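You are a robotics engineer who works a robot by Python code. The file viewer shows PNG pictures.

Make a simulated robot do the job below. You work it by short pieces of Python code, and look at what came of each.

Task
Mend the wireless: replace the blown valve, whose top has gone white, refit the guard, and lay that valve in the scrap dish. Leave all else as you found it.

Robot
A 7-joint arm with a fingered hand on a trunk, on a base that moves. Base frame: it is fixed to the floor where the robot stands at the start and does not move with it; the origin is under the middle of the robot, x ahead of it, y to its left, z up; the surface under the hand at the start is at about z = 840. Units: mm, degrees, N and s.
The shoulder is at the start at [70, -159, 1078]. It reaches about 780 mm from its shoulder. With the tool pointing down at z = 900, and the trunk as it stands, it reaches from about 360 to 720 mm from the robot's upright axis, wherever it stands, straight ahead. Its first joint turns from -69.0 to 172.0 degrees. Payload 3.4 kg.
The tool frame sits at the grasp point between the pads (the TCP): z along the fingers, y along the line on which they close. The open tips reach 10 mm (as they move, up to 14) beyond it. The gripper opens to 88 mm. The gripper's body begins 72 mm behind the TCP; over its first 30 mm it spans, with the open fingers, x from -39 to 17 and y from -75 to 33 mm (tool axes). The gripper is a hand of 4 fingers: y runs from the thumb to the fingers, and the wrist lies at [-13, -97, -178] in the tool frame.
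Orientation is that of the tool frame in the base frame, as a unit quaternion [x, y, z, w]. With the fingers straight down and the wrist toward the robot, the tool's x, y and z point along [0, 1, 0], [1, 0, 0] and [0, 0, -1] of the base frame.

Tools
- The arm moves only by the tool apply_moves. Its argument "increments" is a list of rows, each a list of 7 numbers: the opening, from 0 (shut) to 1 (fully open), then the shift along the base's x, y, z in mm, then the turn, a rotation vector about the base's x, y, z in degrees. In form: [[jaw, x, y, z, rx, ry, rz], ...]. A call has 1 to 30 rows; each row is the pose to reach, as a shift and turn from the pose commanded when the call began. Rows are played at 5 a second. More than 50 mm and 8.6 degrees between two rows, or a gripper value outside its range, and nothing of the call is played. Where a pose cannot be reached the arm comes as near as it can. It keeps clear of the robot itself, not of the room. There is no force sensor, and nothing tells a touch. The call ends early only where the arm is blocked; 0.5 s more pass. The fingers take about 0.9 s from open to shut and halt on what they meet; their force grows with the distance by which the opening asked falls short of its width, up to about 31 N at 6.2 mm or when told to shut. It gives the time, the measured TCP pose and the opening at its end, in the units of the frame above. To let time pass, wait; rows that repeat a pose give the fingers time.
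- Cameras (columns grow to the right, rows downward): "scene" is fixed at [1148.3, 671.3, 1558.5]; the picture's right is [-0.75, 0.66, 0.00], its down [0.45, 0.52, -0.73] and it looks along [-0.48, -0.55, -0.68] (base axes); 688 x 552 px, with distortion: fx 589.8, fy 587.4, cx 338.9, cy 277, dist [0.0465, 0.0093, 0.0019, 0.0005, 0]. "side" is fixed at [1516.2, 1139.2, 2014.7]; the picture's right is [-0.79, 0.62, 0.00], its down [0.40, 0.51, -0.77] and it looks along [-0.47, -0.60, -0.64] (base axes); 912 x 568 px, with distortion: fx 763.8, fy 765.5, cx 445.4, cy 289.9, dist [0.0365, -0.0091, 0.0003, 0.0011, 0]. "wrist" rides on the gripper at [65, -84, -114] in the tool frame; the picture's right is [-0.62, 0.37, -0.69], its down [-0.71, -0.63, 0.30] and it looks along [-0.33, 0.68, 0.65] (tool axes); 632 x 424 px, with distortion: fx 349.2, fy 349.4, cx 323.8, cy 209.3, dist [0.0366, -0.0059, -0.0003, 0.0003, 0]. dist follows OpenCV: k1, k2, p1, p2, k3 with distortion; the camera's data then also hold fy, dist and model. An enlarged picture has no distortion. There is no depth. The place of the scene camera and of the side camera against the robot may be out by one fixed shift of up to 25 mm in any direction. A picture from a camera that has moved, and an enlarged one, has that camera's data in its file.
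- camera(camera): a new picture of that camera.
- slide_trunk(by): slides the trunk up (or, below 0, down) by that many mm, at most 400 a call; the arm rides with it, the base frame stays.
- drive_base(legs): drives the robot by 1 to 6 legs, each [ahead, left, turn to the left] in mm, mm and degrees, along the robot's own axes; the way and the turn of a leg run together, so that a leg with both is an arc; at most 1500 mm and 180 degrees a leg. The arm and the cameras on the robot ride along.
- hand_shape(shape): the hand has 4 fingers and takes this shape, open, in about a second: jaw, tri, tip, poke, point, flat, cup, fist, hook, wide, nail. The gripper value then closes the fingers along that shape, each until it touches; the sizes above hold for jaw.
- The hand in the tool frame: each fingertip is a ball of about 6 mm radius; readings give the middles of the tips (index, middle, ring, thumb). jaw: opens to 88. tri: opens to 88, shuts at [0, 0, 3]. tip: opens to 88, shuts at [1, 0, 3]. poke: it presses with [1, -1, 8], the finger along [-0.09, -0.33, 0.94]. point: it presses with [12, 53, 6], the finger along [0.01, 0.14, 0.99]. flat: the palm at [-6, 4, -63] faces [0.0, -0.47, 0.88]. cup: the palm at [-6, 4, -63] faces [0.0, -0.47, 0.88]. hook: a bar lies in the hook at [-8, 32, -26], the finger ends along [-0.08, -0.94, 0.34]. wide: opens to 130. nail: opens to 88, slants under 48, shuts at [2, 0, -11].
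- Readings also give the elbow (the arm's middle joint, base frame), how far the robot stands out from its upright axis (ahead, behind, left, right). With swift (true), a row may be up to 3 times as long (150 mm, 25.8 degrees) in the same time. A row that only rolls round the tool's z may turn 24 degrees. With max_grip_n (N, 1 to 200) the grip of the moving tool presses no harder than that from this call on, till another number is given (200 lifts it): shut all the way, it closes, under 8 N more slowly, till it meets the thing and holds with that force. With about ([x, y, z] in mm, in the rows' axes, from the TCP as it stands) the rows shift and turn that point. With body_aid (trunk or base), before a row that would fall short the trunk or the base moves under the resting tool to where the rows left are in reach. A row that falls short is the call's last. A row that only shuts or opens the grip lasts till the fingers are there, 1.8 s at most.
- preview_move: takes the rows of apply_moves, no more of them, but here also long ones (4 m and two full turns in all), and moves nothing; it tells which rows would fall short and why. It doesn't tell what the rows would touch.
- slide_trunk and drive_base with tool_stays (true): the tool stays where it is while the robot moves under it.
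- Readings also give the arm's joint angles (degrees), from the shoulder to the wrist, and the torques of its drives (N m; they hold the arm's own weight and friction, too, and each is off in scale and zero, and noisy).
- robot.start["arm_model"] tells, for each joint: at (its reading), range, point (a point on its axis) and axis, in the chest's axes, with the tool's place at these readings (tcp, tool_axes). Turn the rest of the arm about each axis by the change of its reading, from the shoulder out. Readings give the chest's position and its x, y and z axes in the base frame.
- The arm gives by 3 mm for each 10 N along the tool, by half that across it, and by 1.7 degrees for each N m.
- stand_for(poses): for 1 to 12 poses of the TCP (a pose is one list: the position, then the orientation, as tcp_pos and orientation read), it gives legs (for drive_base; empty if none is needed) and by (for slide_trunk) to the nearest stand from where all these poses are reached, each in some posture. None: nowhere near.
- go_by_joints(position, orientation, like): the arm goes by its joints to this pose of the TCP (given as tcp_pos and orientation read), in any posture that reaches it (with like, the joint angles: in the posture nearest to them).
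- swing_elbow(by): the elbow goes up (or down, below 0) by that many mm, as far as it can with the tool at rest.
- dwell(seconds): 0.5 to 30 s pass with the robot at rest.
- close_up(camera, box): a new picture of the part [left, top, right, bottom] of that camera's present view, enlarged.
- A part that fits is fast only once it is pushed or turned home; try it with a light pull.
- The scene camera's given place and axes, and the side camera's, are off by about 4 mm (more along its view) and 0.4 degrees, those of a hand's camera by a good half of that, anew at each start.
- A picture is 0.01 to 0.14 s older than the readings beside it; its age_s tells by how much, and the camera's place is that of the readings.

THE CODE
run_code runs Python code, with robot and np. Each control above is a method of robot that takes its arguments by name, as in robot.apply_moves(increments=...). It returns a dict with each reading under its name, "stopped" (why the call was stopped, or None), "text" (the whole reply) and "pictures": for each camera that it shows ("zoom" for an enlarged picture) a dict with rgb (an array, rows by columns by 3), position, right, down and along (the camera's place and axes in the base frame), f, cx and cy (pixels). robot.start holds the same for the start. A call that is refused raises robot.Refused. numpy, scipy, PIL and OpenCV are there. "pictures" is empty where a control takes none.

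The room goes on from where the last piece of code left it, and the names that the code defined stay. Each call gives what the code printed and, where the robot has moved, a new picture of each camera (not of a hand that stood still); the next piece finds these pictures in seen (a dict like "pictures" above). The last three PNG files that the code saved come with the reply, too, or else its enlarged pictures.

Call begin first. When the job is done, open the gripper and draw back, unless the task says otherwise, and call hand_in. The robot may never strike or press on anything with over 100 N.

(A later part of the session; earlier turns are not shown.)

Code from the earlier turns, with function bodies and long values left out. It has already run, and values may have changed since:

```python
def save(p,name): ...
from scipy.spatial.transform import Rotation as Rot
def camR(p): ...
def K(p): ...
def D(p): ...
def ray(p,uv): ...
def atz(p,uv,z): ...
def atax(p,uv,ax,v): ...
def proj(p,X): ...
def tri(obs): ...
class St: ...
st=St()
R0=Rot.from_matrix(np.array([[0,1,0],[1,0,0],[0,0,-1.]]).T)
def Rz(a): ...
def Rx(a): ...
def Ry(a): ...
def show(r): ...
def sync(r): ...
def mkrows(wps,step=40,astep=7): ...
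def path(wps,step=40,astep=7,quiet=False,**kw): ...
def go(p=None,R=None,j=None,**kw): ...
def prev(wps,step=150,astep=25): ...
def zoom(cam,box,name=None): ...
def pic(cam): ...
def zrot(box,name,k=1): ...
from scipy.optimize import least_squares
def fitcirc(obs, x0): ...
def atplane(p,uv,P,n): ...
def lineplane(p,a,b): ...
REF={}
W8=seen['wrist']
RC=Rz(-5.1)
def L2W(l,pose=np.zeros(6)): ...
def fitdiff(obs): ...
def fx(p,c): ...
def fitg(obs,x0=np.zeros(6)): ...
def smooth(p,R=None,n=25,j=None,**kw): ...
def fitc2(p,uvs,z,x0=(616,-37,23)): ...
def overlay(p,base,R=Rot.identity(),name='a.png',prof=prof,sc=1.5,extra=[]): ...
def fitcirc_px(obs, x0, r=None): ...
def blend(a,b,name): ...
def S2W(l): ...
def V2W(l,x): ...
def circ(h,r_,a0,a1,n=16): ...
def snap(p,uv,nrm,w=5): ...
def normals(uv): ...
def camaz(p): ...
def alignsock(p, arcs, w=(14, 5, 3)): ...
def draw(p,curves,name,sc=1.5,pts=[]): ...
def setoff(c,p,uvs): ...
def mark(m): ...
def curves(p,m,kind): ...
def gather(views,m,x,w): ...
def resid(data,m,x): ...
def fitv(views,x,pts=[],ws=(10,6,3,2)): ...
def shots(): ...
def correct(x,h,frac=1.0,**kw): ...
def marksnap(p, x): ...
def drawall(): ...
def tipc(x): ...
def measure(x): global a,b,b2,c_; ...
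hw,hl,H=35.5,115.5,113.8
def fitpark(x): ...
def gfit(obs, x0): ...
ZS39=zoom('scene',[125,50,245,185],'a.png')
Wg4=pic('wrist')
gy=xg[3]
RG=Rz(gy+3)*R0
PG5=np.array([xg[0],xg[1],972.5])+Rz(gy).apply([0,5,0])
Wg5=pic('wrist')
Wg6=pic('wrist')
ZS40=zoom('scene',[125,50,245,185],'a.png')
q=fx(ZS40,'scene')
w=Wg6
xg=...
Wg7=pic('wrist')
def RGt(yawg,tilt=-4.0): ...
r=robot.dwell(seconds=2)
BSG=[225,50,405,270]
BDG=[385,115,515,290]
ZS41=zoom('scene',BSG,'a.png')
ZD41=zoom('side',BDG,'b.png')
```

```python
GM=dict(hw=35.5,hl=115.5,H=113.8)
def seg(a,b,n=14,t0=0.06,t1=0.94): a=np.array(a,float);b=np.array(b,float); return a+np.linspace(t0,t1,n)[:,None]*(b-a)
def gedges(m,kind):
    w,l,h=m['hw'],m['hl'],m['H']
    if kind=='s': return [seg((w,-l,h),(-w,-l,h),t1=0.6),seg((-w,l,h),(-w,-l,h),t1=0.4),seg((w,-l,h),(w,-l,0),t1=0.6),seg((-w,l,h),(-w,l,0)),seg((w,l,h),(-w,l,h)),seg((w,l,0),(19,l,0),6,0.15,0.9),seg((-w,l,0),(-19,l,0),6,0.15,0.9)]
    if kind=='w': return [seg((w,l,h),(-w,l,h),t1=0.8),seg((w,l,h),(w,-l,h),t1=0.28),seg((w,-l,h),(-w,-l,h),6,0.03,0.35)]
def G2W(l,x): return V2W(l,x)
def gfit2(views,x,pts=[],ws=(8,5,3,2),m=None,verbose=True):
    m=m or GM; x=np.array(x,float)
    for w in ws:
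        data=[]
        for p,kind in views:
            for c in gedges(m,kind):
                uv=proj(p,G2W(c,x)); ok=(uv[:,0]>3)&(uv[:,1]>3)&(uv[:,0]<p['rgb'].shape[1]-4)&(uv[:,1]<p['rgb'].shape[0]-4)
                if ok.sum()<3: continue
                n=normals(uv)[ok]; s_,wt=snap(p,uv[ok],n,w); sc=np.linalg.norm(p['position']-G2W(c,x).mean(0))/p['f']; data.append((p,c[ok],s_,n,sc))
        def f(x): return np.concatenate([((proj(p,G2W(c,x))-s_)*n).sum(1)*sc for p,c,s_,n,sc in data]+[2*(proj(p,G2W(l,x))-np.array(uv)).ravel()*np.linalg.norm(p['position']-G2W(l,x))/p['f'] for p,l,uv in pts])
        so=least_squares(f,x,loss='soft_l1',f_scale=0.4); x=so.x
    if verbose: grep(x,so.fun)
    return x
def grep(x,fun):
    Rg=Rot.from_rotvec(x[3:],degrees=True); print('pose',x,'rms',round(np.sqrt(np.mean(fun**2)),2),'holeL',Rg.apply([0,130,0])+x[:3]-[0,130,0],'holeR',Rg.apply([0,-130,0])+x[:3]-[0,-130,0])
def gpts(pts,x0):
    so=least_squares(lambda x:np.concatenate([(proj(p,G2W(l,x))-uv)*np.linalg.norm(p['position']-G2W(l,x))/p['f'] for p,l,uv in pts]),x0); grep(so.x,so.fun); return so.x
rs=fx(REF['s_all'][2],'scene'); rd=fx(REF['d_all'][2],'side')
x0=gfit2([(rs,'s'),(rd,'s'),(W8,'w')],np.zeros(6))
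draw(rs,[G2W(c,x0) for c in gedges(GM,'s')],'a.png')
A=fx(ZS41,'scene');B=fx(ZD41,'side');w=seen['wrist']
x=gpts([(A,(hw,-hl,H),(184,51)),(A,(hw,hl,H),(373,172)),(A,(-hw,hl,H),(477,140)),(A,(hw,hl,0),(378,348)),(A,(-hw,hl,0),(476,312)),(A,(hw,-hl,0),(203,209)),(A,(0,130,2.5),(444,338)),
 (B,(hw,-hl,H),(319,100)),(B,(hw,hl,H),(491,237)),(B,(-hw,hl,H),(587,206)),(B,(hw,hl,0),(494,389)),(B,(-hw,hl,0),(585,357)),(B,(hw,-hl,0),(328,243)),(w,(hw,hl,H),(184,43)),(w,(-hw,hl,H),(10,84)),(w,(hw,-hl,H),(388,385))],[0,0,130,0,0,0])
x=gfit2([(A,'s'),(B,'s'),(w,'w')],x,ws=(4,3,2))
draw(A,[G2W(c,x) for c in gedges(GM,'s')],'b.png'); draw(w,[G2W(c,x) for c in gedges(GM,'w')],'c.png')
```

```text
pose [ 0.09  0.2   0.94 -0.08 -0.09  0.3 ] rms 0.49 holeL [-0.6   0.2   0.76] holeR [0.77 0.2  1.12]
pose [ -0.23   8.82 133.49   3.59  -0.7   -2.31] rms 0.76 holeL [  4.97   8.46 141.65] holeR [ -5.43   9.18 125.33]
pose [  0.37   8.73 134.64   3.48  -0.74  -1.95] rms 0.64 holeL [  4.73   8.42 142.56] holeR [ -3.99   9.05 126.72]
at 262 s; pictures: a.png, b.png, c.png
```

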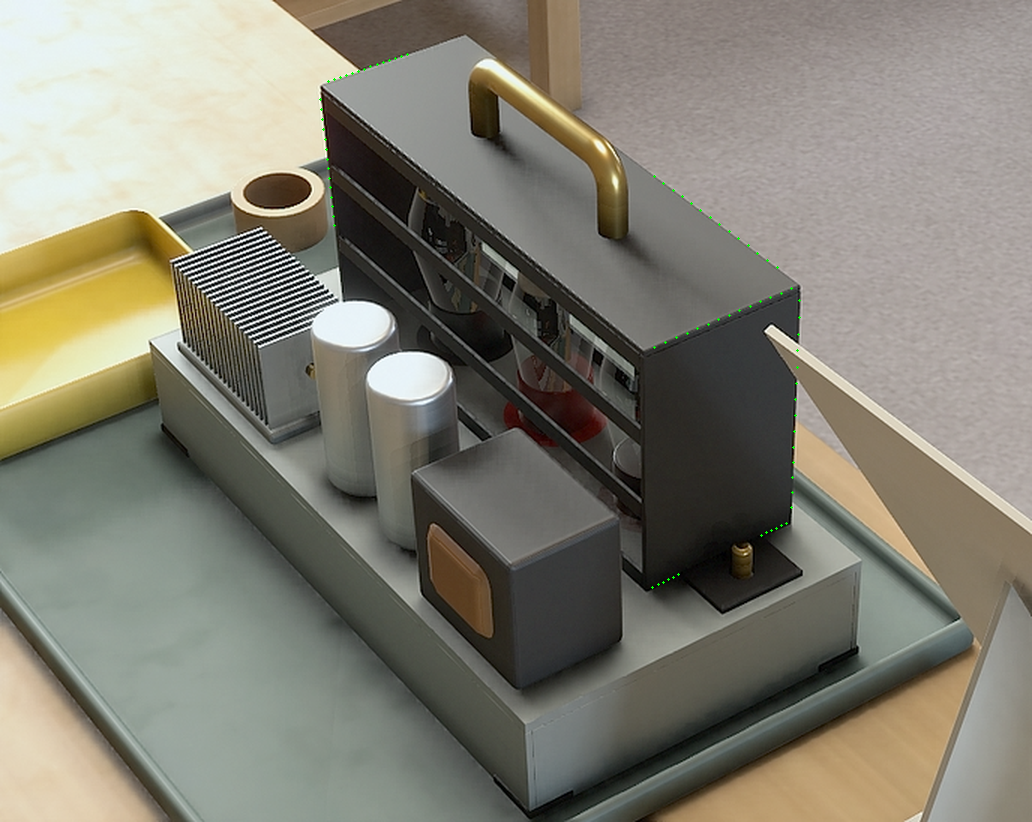

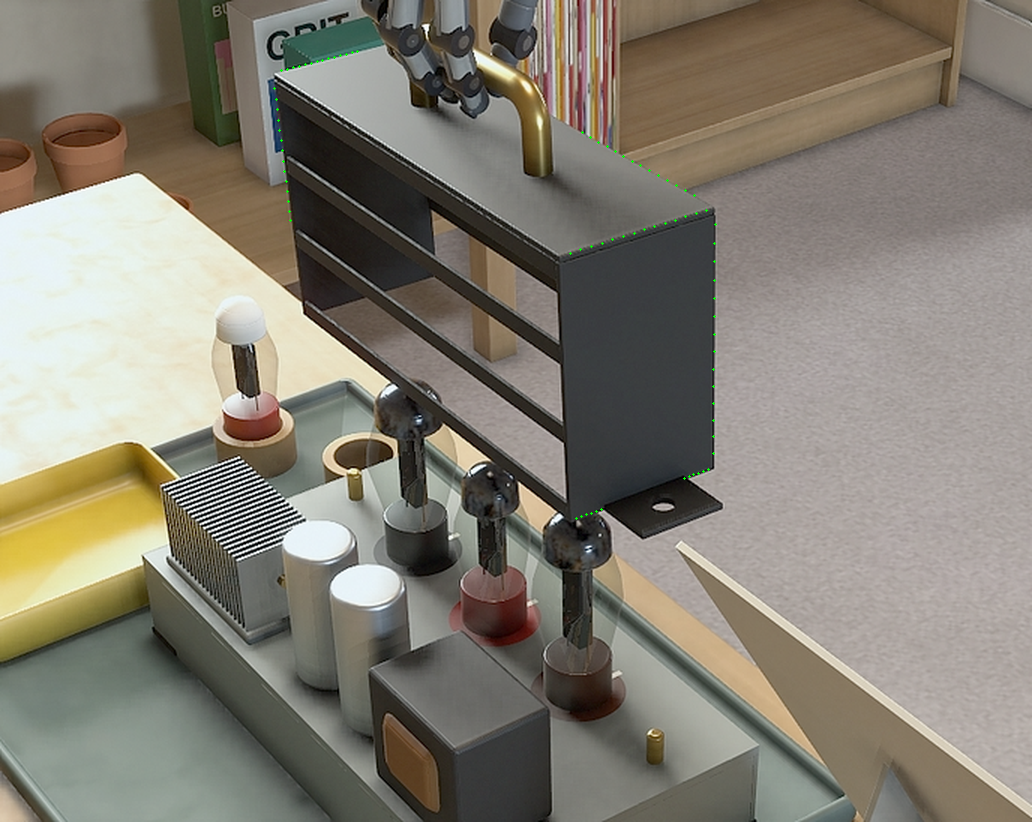

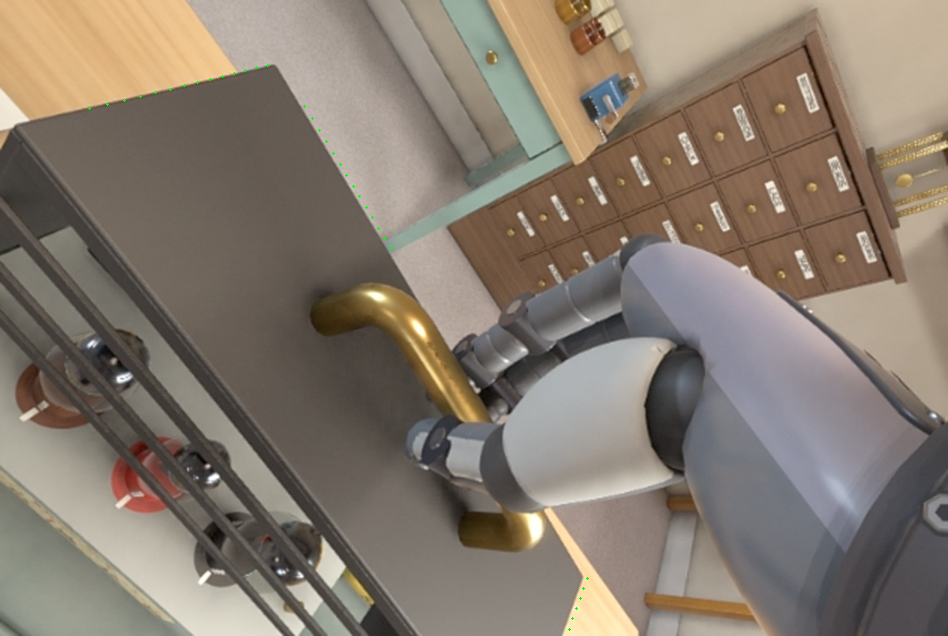

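```python
def gholes(x):
    Rg=Rot.from_rotvec(x[3:],degrees=True); return Rg.apply([0,130,0])+x[:3]-[0,130,0],Rg.apply([0,-130,0])+x[:3]-[0,-130,0]
def gmove(x,dyaw,d,**kw):
    # turn about the upright through the guard's foot centre, then shift by d (chassis axes)
    c=S2W(x[:3]); r=smooth(c+Rz(dyaw).apply(st.pos-c)+RC.apply(d),Rz(dyaw)*st.R,**kw)
    return np.r_[x[:3]+d,(Rz(dyaw)*Rot.from_rotvec(x[3:],degrees=True)).as_rotvec(degrees=True)]
BSG=[232,92,392,272]; BDG=[385,150,510,300]
def gmeas(x,ws=(10,6,3,2)):
    global A,B,w
    robot.dwell(seconds=1.5)
    A=fx(zoom('scene',BSG),'scene');B=fx(zoom('side',BDG),'side');w=pic('wrist')
    x=gfit2([(A,'s'),(B,'s'),(w,'w')],x,ws=ws)
    draw(A,[G2W(c,x) for c in gedges(GM,'s')]+[G2W(circ(2.5,5,0,360)+[0,130,0],x)],'b.png'); return x
x=gmove(x,2.3,np.array([-0.3,-8.6,-15]),n=12)
x=gmove(x,0,np.array([0,0,-45.]),n=12)
x=gmeas(x)
```

```text
t 265.1 pos [615.1, -42.1, 1156.1] rv [-4.05  0.49  3.48] open 1.1 stop None 
   q [121.1, 23.5, 70.8, 75.6, 89.6, 68.9, -132.1] elbow [302.5, -246.4, 1314.7] 
   tq [9.55, -0.15, 6.0, -3.03, -0.29, -0.56, 0.1]
t 268.1 pos [614.7, -41.7, 1111.1] rv [-4.05  0.49  3.48] open 1.1 stop None 
   q [118.2, 24.6, 68.0, 79.9, 85.7, 64.6, -127.3] elbow [308.2, -251.6, 1299.7] 
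   tq [9.63, -0.27, 6.27, -2.62, -0.35, -0.48, 0.16]
pose [-1.83 -0.02 74.09  3.91  0.03  0.65] rms 0.46 holeL [-3.29 -0.33 82.94] holeR [-0.36  0.29 65.23]
at 270 s; pictures: scene, wrist, side, b.png
```

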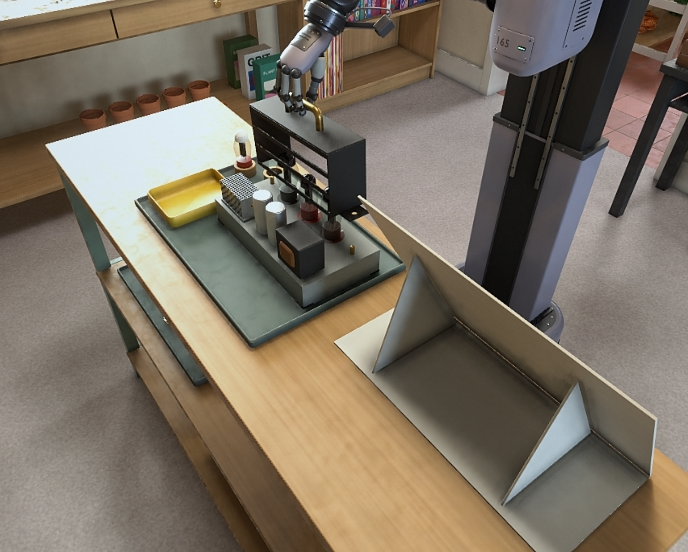

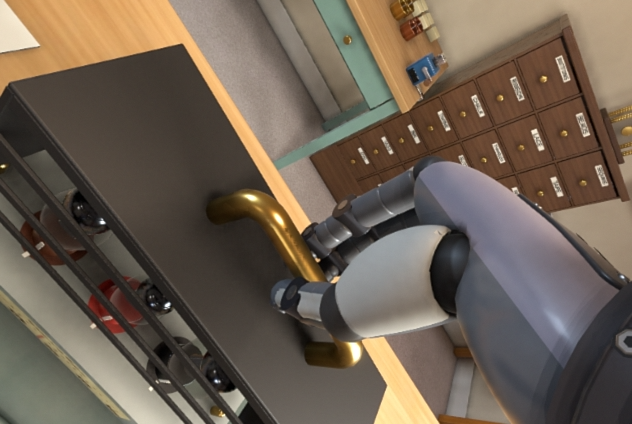

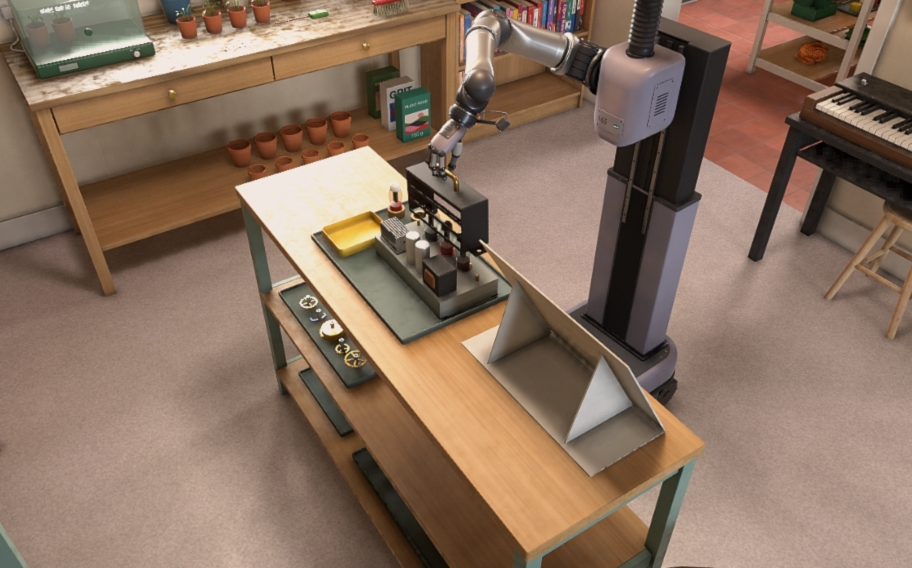

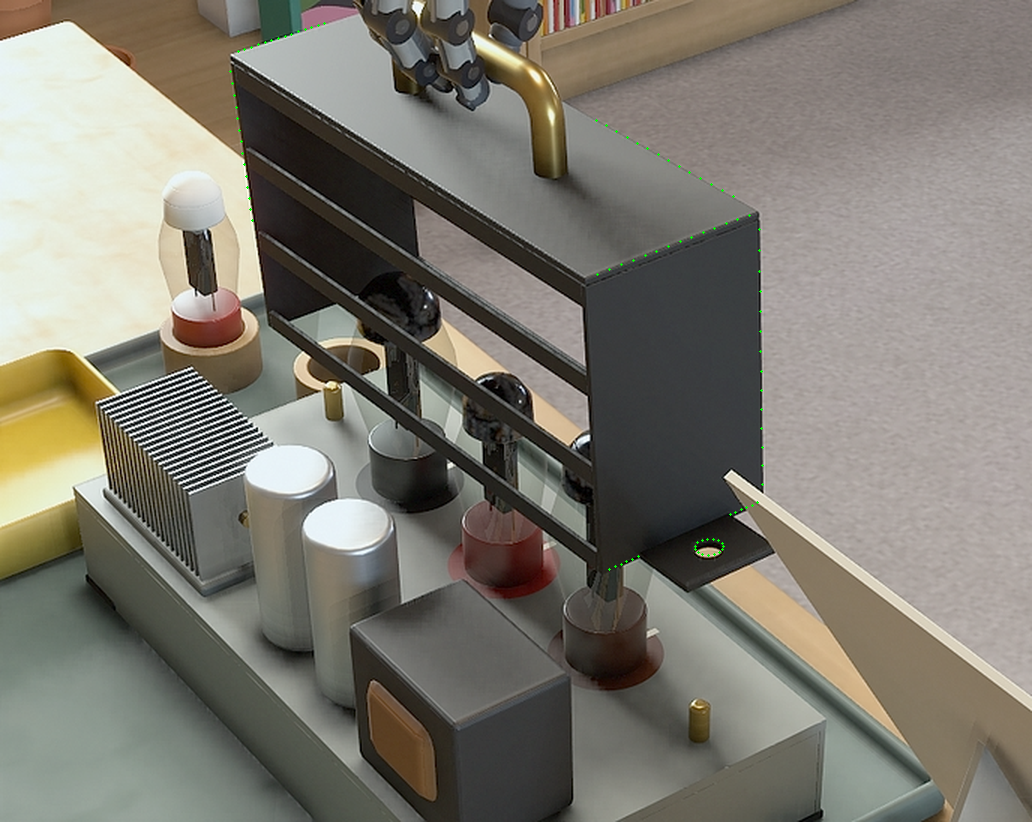

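```python
x=gmove(x,-0.5,np.array([1.9,0,-8]),n=6)
x=gmove(x,0,np.array([0,0,-35.]),n=14)
x=gmeas(x)
print(proj(w,S2W([0,-130,16])),proj(w,G2W([0,-130,2.5],x)))
c=proj(w,S2W([0,-130,16])); zoom('wrist',[c[0]-75,424-100,c[0]+75,424],'a.png'); zoom('scene',[240,145,300,205],'c.png');
```

```text
t 270.9 pos [616.8, -40.9, 1103.8] rv [-3.81  0.57  3.16] open 1.1 stop None 
   q [117.5, 24.4, 67.5, 79.7, 85.1, 64.1, -126.5] elbow [309.0, -249.9, 1295.5] 
   tq [9.53, -0.36, 6.01, -2.67, -0.39, -0.56, 0.16]
t 274.0 pos [617.5, -41.9, 1066.4] rv [-3.81  0.57  3.16] open 1.1 stop None 
   q [114.0, 25.2, 66.7, 82.0, 80.8, 61.7, -123.0] elbow [318.4, -255.9, 1278.7] 
   tq [9.7, -0.43, 6.26, -2.76, -0.36, -0.54, 0.09]
pose [ 1.08 -0.27 30.94  3.85 -0.    0.07] rms 0.41 holeL [ 0.92 -0.57 39.66] holeR [ 1.24  0.02 22.22]
[251.25 419.23] [258.83 419.29]
at 275 s; pictures: scene, wrist, side, b.png, a.png, c.png
```

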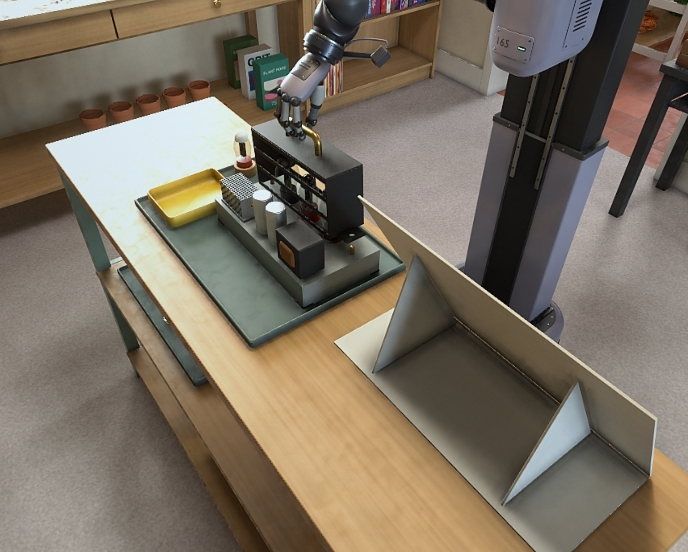

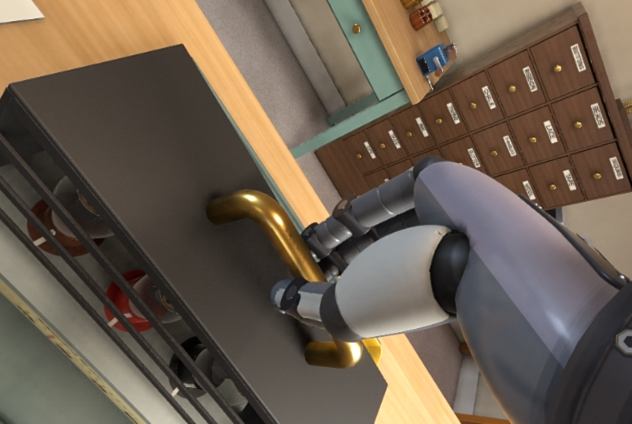

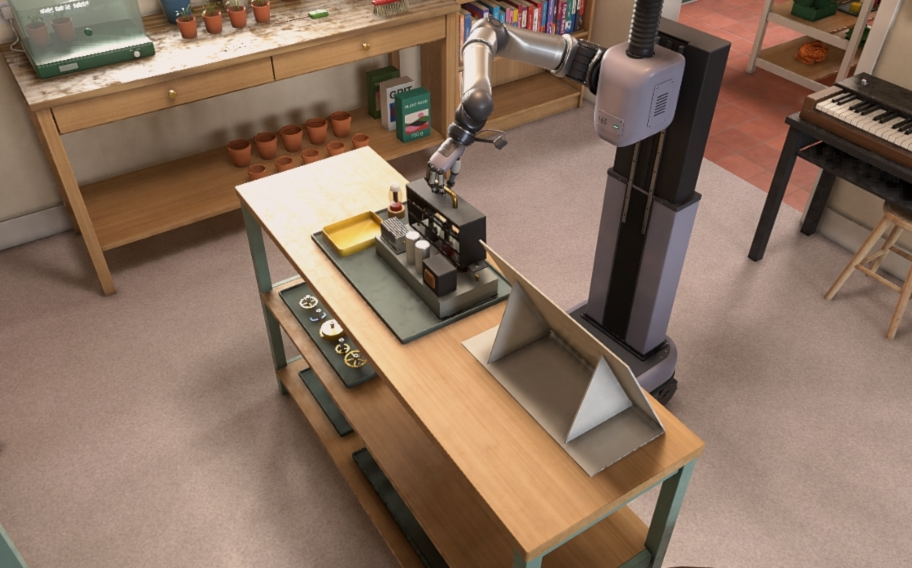

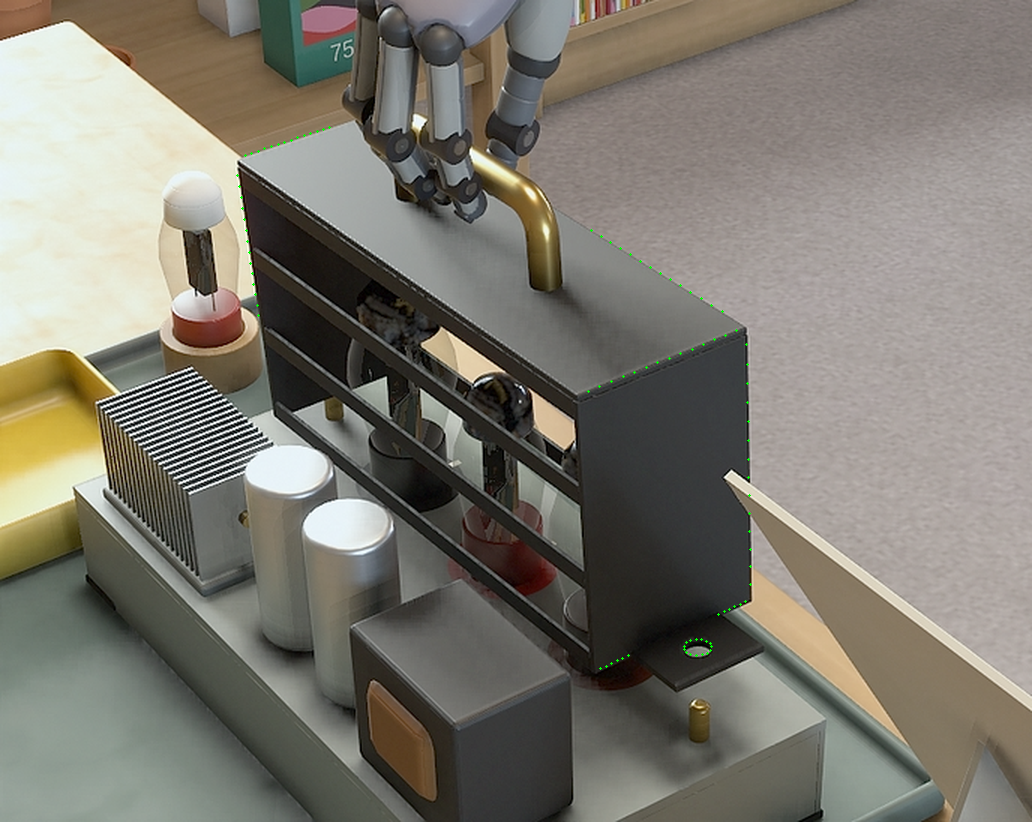

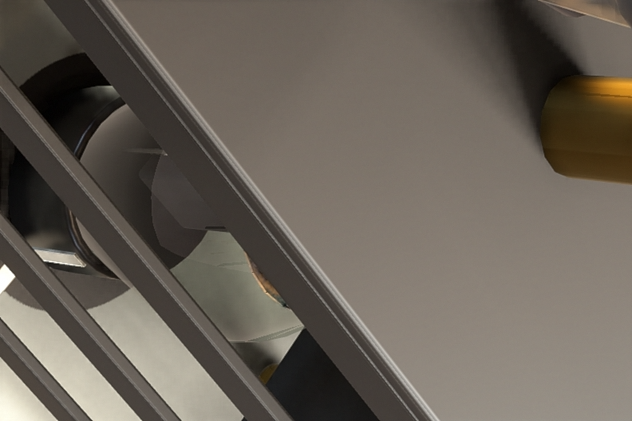

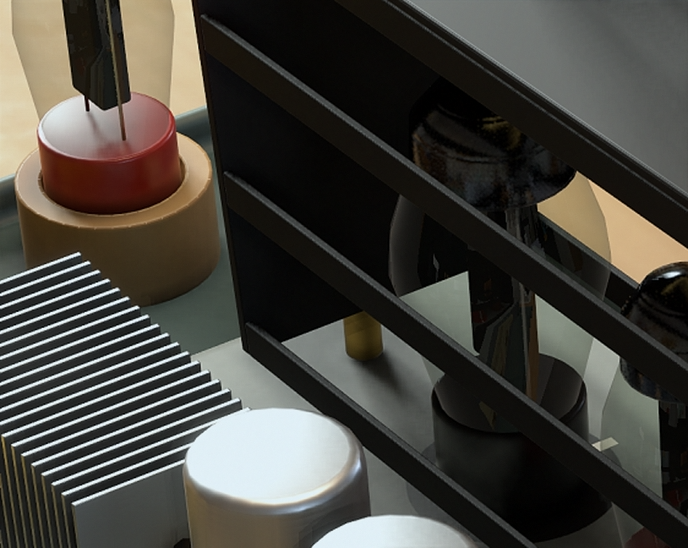

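```python
x=gmove(x,0,np.array([-0.9,0.3,-2]),n=4)
x=gmove(x,0,np.array([0,0,-14.]),n=14)
x=gmeas(x); zoom('scene',REF['s_peg'][1],'c.png');
```

```text
t 276.6 pos [616.9, -41.1, 1065.3] rv [-3.81  0.57  3.16] open 1.1 stop None 
   q [114.0, 25.1, 66.6, 82.1, 80.6, 61.6, -122.7] elbow [318.4, -255.9, 1278.7] 
   tq [9.54, -0.33, 6.25, -2.43, -0.39, -0.52, 0.16]
t 279.6 pos [616.5, -39.7, 1050.5] rv [-3.81  0.57  3.16] open 1.4 stop None 
   q [112.9, 25.1, 65.7, 82.8, 79.2, 60.4, -121.3] elbow [316.4, -254.9, 1275.6] 
   tq [9.71, -0.28, 6.25, -2.23, -0.4, -0.52, 0.16]
pose [-0.51 -0.1  14.84  3.85  0.03  0.19] rms 0.48 holeL [-0.94 -0.4  23.57] holeR [-0.08  0.19  6.11]
at 281 s; pictures: scene, wrist, side, b.png, c.png
```

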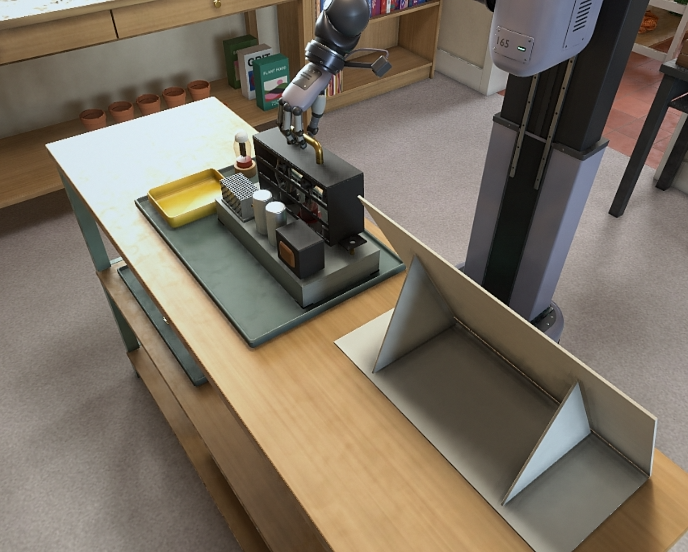

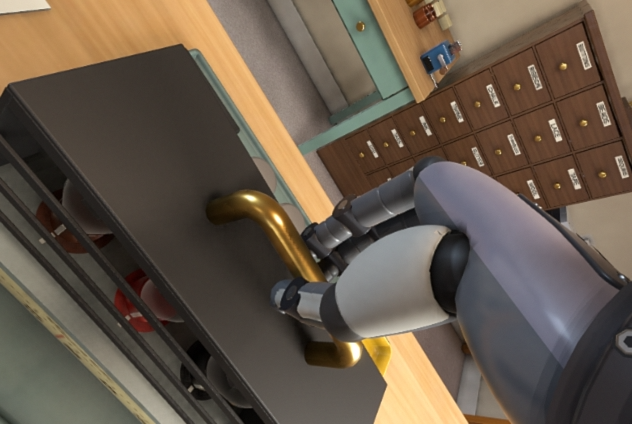

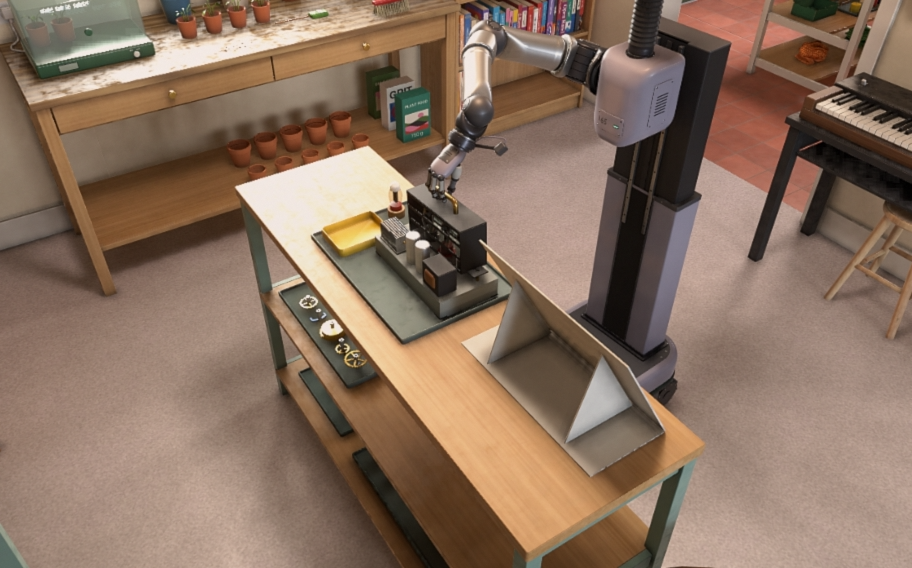

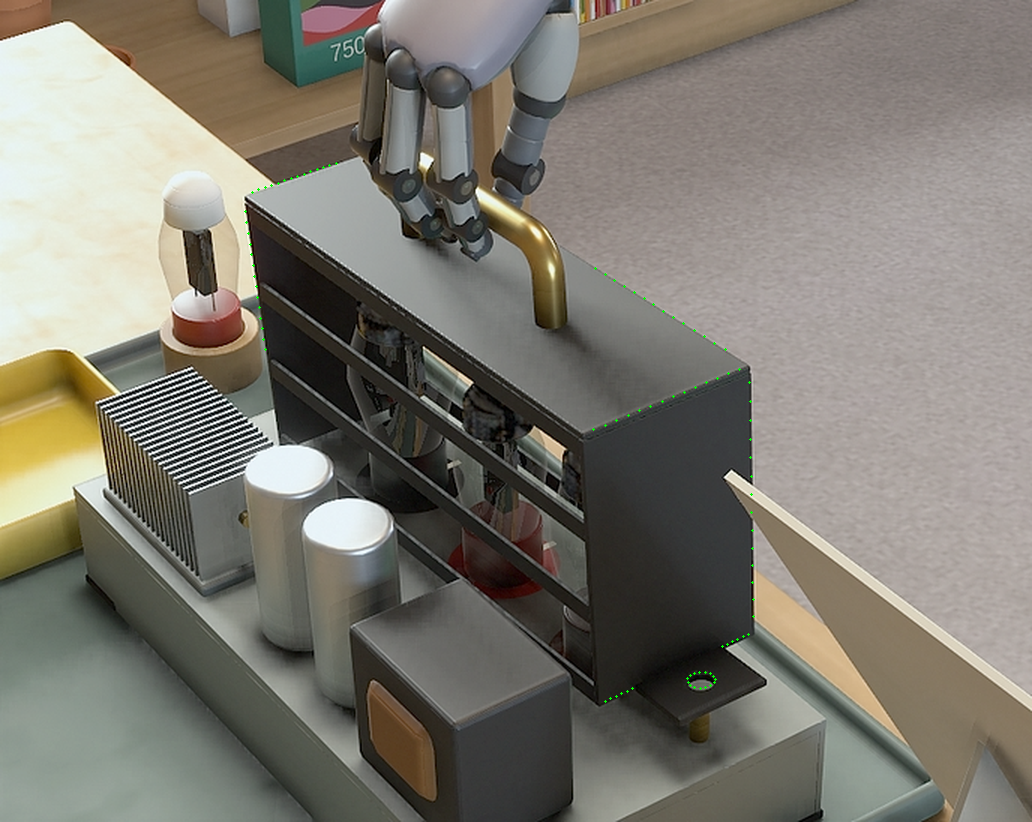

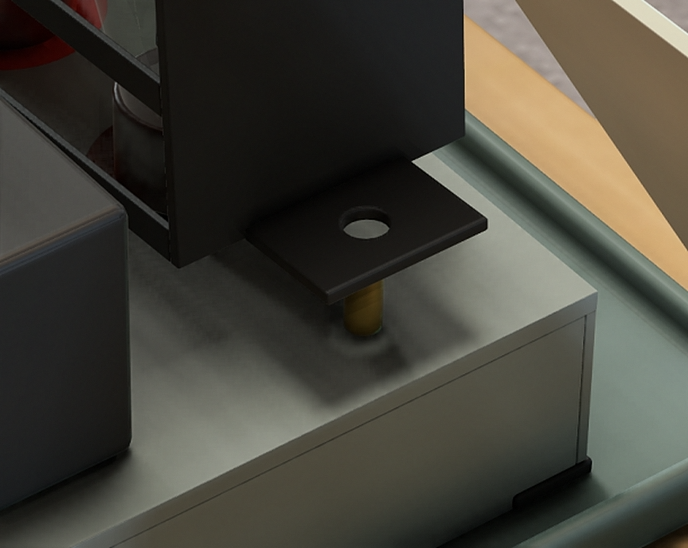

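```python
x=gmove(x,0,np.array([0.4,0.1,-4.2]),n=6)
def glevel(da,n):
    piv=S2W([0,-144,0]); Rw=RC*Rx(da)*RC.inv()
    return smooth(piv+Rw.apply(st.pos-piv),Rw*st.R,n=n)
r=glevel(-1.8,10)
x=gmeas(np.array([0,0,6,2.0,0,0.2])); zoom('scene',REF['s_peg'][1],'c.png');
```

```text
t 282.3 pos [617.9, -41.8, 1048.3] rv [-3.81  0.57  3.16] open 1.2 stop None 
   q [112.6, 25.0, 65.5, 82.7, 78.9, 60.0, -121.1] elbow [321.3, -254.9, 1273.2] 
   tq [9.79, -0.4, 6.4, -2.63, -0.38, -0.45, 0.17]
t 284.6 pos [617.6, -35.7, 1043.2] rv [-5.43  0.57  3.08] open 1.2 stop None 
   q [112.3, 23.3, 64.9, 81.9, 78.2, 60.6, -120.4] elbow [323.6, -247.2, 1271.4] 
   tq [9.65, -0.29, 6.35, -2.64, -0.34, -0.39, 0.12]
pose [ 0.49 -0.55  5.51  1.88 -0.09  0.12] rms 0.47 holeL [ 0.21 -0.62  9.77] holeR [ 0.77 -0.48  1.26]
at 286 s; pictures: scene, wrist, side, b.png, c.png
```

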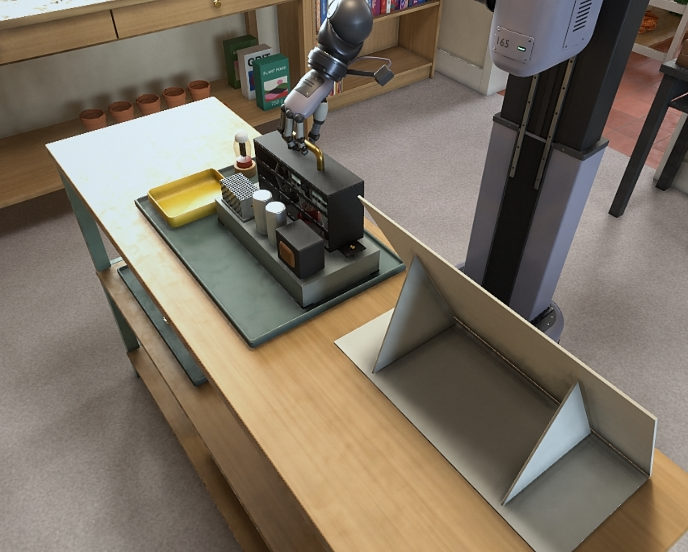

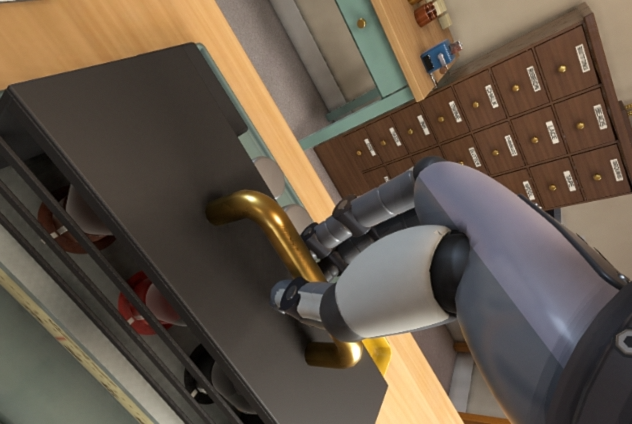

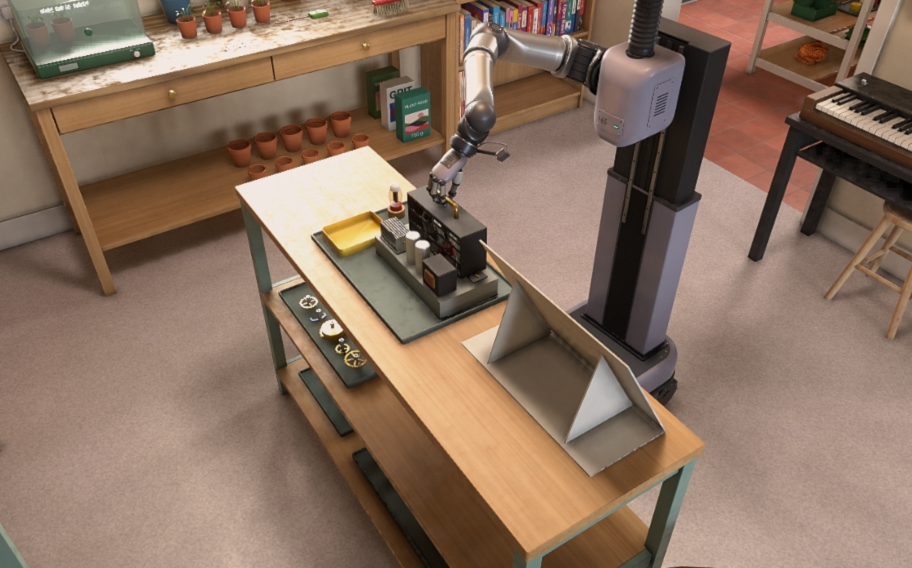

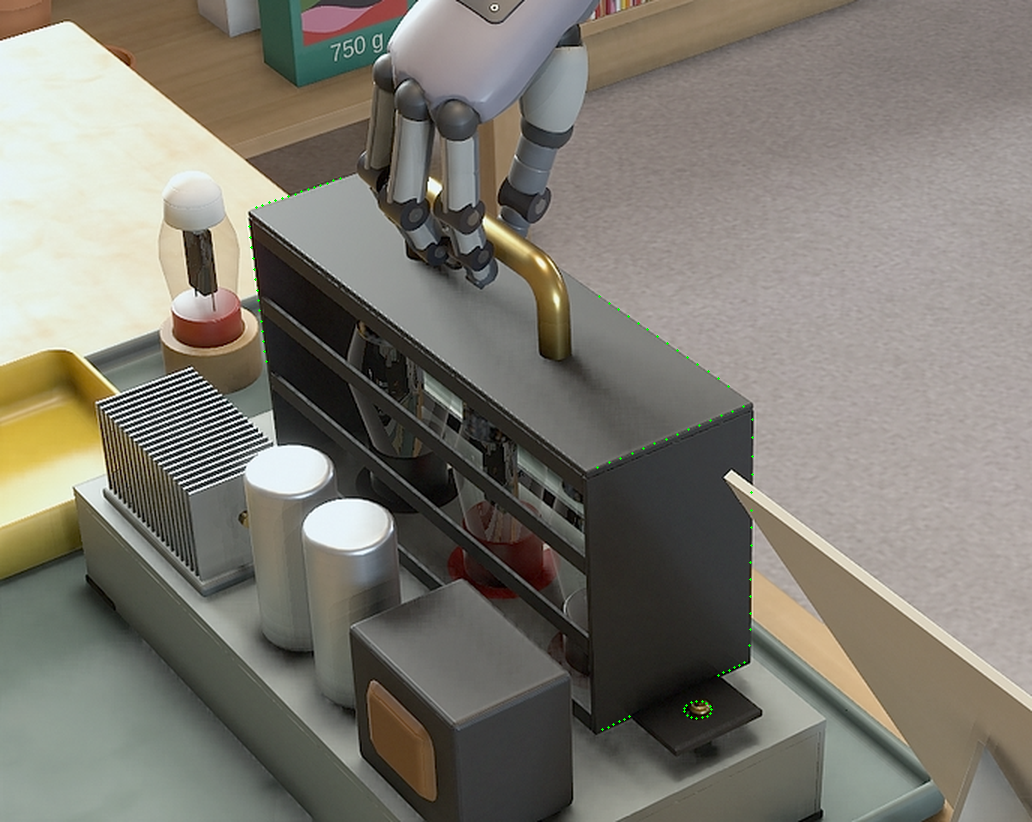

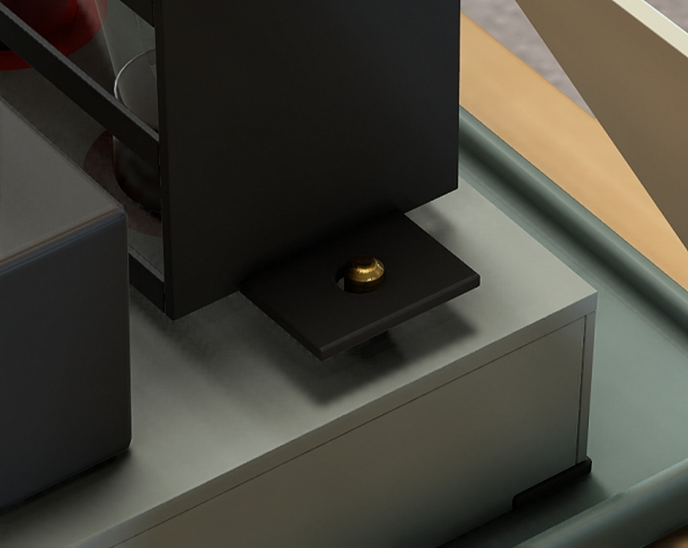

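```python
r=go(st.pos+RC.apply([-0.6,0.5,0]),quiet=True)
r=glevel(-1.9,10)
r=go(st.pos+[0,0,-3],step=0.75)
x=gmeas(np.array([0,0,1,0,0,0.2]))
r=path([(None,None,0.1),(None,None,0.2),(None,None,0.35),(None,None,0.5),(None,None,0.6)])
r=go(st.pos+[0,0,70],step=10)
x=gmeas(x)
Zf=zoom('scene',REF['s_peg'][1]); blend(REF['s_peg'][2],Zf,'c.png'); Zf2=zoom('side',REF['d_all'][1]); blend(REF['d_all'][2],Zf2,'a.png')
```

```text
t 288.9 pos [616.3, -29.5, 1037.5] rv [-7.7   1.05  3.  ] open 1.0 stop None 
   q [112.0, 21.0, 64.2, 80.7, 77.9, 61.9, -120.2] elbow [325.6, -235.9, 1271.3] 
   tq [9.03, -0.26, 5.93, -2.53, -0.11, -0.31, 0.1]
t 289.8 pos [616.1, -29.3, 1037.2] rv [-7.7   1.05  3.  ] open 1.0 stop None 
   q [112.0, 20.9, 64.2, 80.7, 78.0, 62.0, -120.2] elbow [325.6, -235.9, 1271.3] 
   tq [8.61, -0.53, 5.1, -1.92, -0.15, -0.43, 0.16]
pose [ 0.06  1.08  1.46 -0.06 -0.28  0.25] rms 0.52 holeL [-0.52  1.08  1.33] holeR [0.63 1.08 1.59]
t 299.1 pos [616.0, -31.0, 1035.7] rv [-7.7   1.05  3.  ] open 53.0 stop None 
   q [111.8, 20.9, 64.1, 80.6, 77.9, 61.8, -120.1] elbow [326.7, -235.8, 1272.6] 
   tq [8.92, 0.04, 5.15, -2.23, -0.18, -0.25, 0.07]
t 301.0 pos [617.3, -30.9, 1105.3] rv [-7.78  0.97  3.  ] open 53.2 stop None 
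   q [117.5, 20.5, 67.8, 77.0, 84.7, 67.4, -127.1] elbow [314.2, -231.7, 1298.9] 
   tq [9.01, -0.19, 5.22, -2.66, -0.11, -0.23, 0.05]
pose [-0.24  0.51  1.05 -0.09 -0.31  0.32] rms 0.53 holeL [-0.96  0.51  0.84] holeR [0.48 0.51 1.26]
at 302 s; pictures: scene, wrist, side, b.png, c.png, a.png
```

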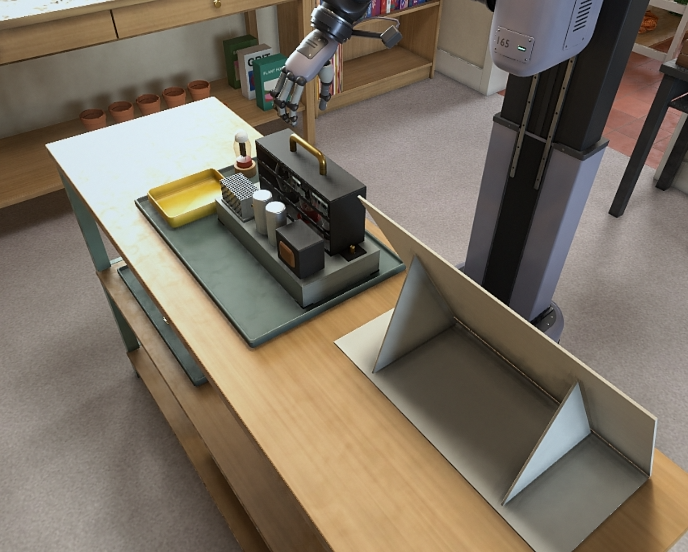

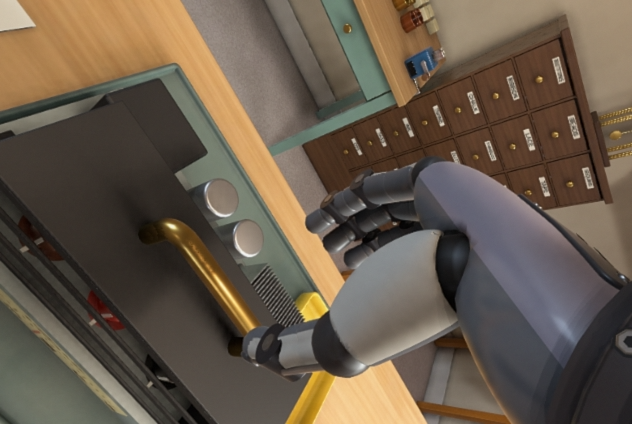

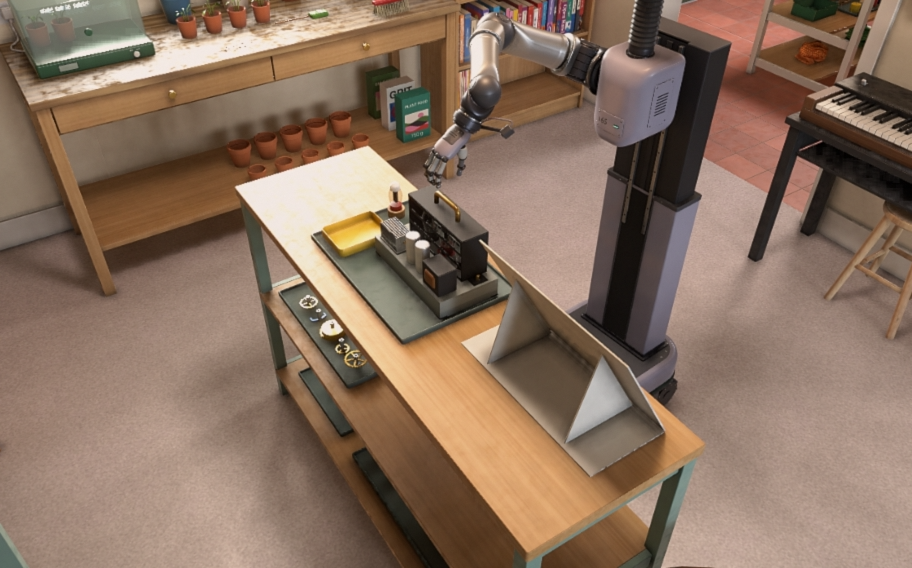

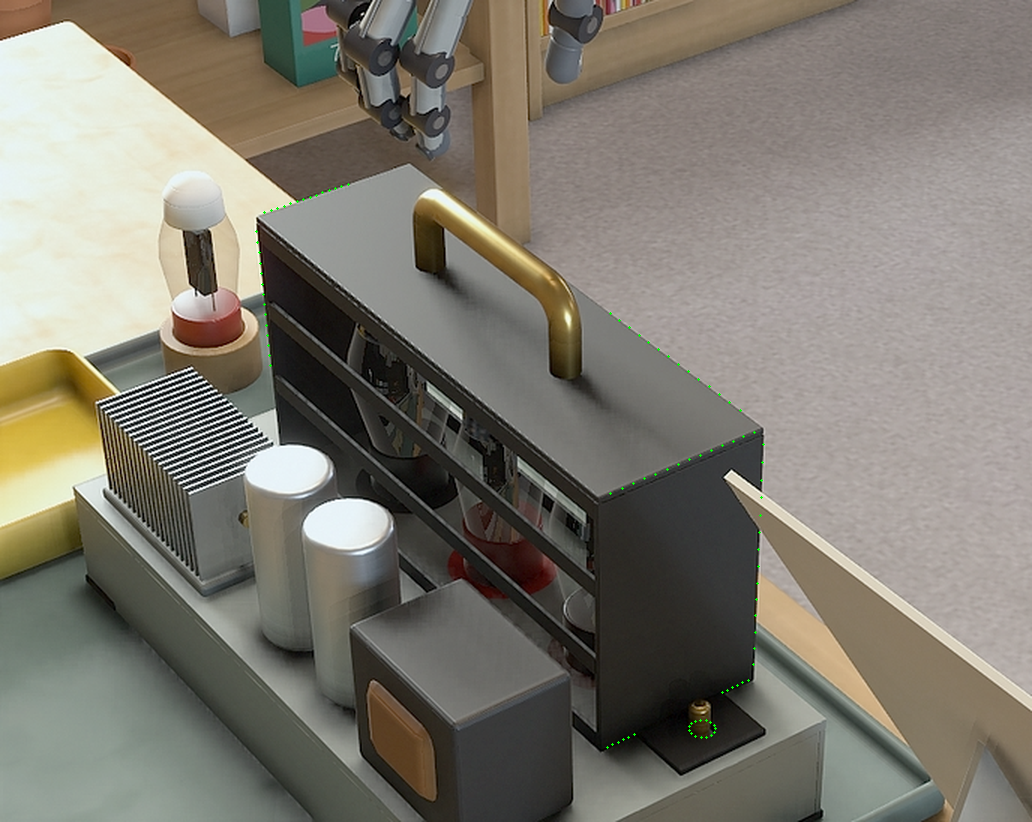

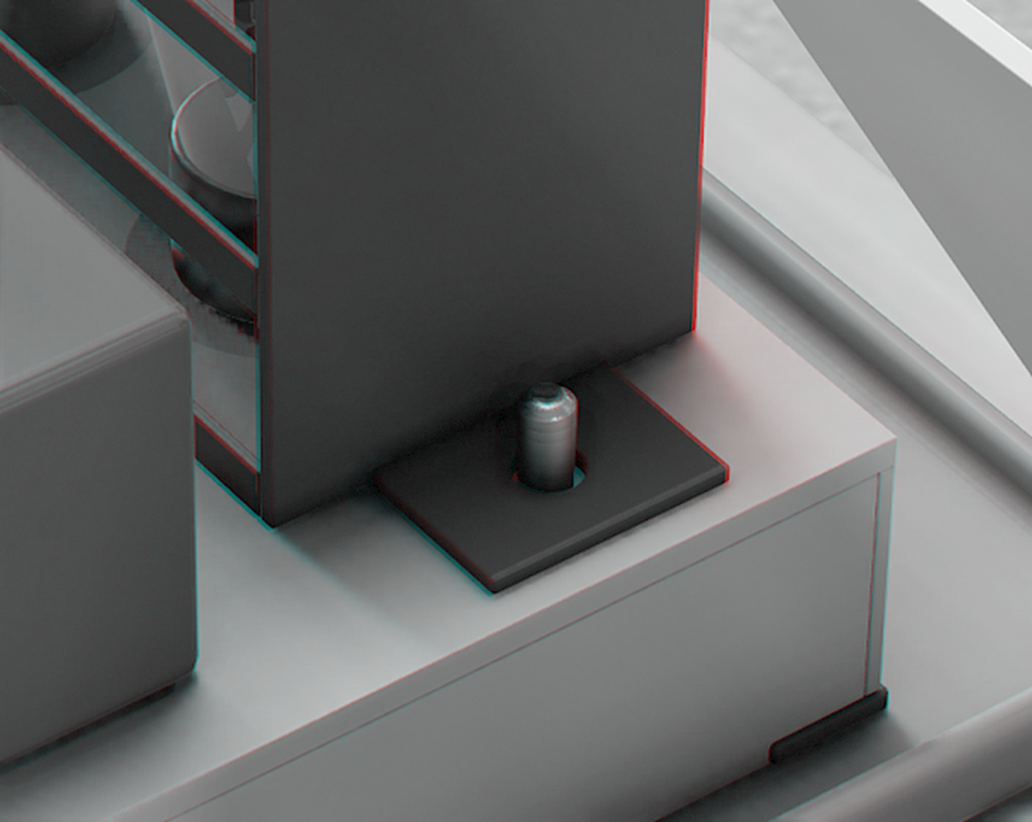

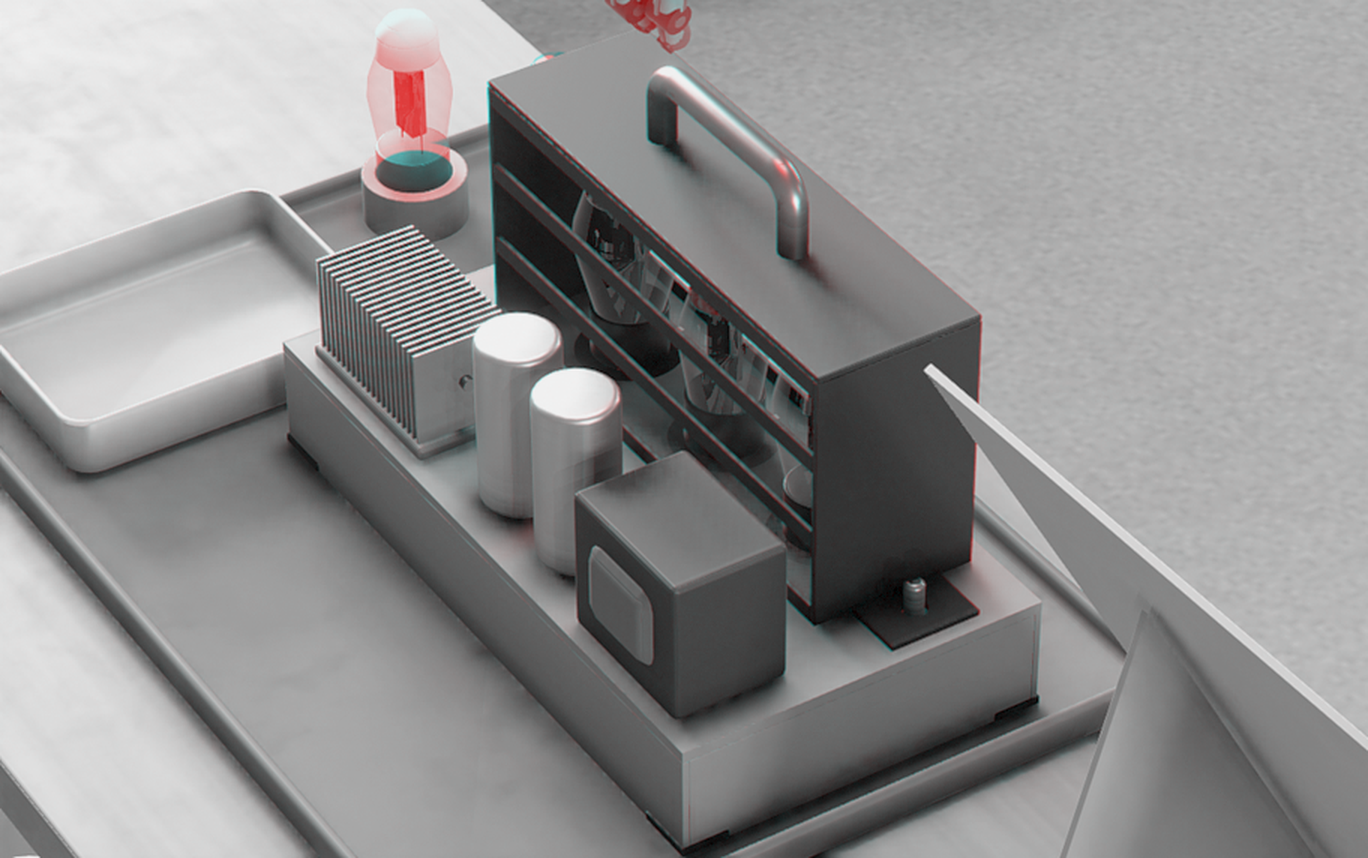

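```python
r=path([([580,-120,1130],Rz(5)*R0,0.7),([498.5,-298.5,1100],Rz(10)*R0,1.0)],step=30); robot.dwell(seconds=1)
W42=pic('wrist'); Z42=zoom('wrist',[70,60,250,195],'a.png'); Z42d=zoom('wrist',[180,120,330,260],'b.png'); ZS42=zoom('scene',[140,125,270,235],'c.png')
```

```text
t 305.3 pos [499.7, -297.7, 1100.8] rv [-0.08  0.08  9.82] open 85.6 stop None 
   q [129.2, 79.3, 64.4, 106.9, 89.1, 65.3, -161.6] elbow [139.3, -429.3, 1221.7] 
   tq [4.38, -3.97, 5.96, -1.35, 0.01, -0.45, 0.07]
at 306 s; pictures: scene, wrist, side, a.png, b.png, c.png
```

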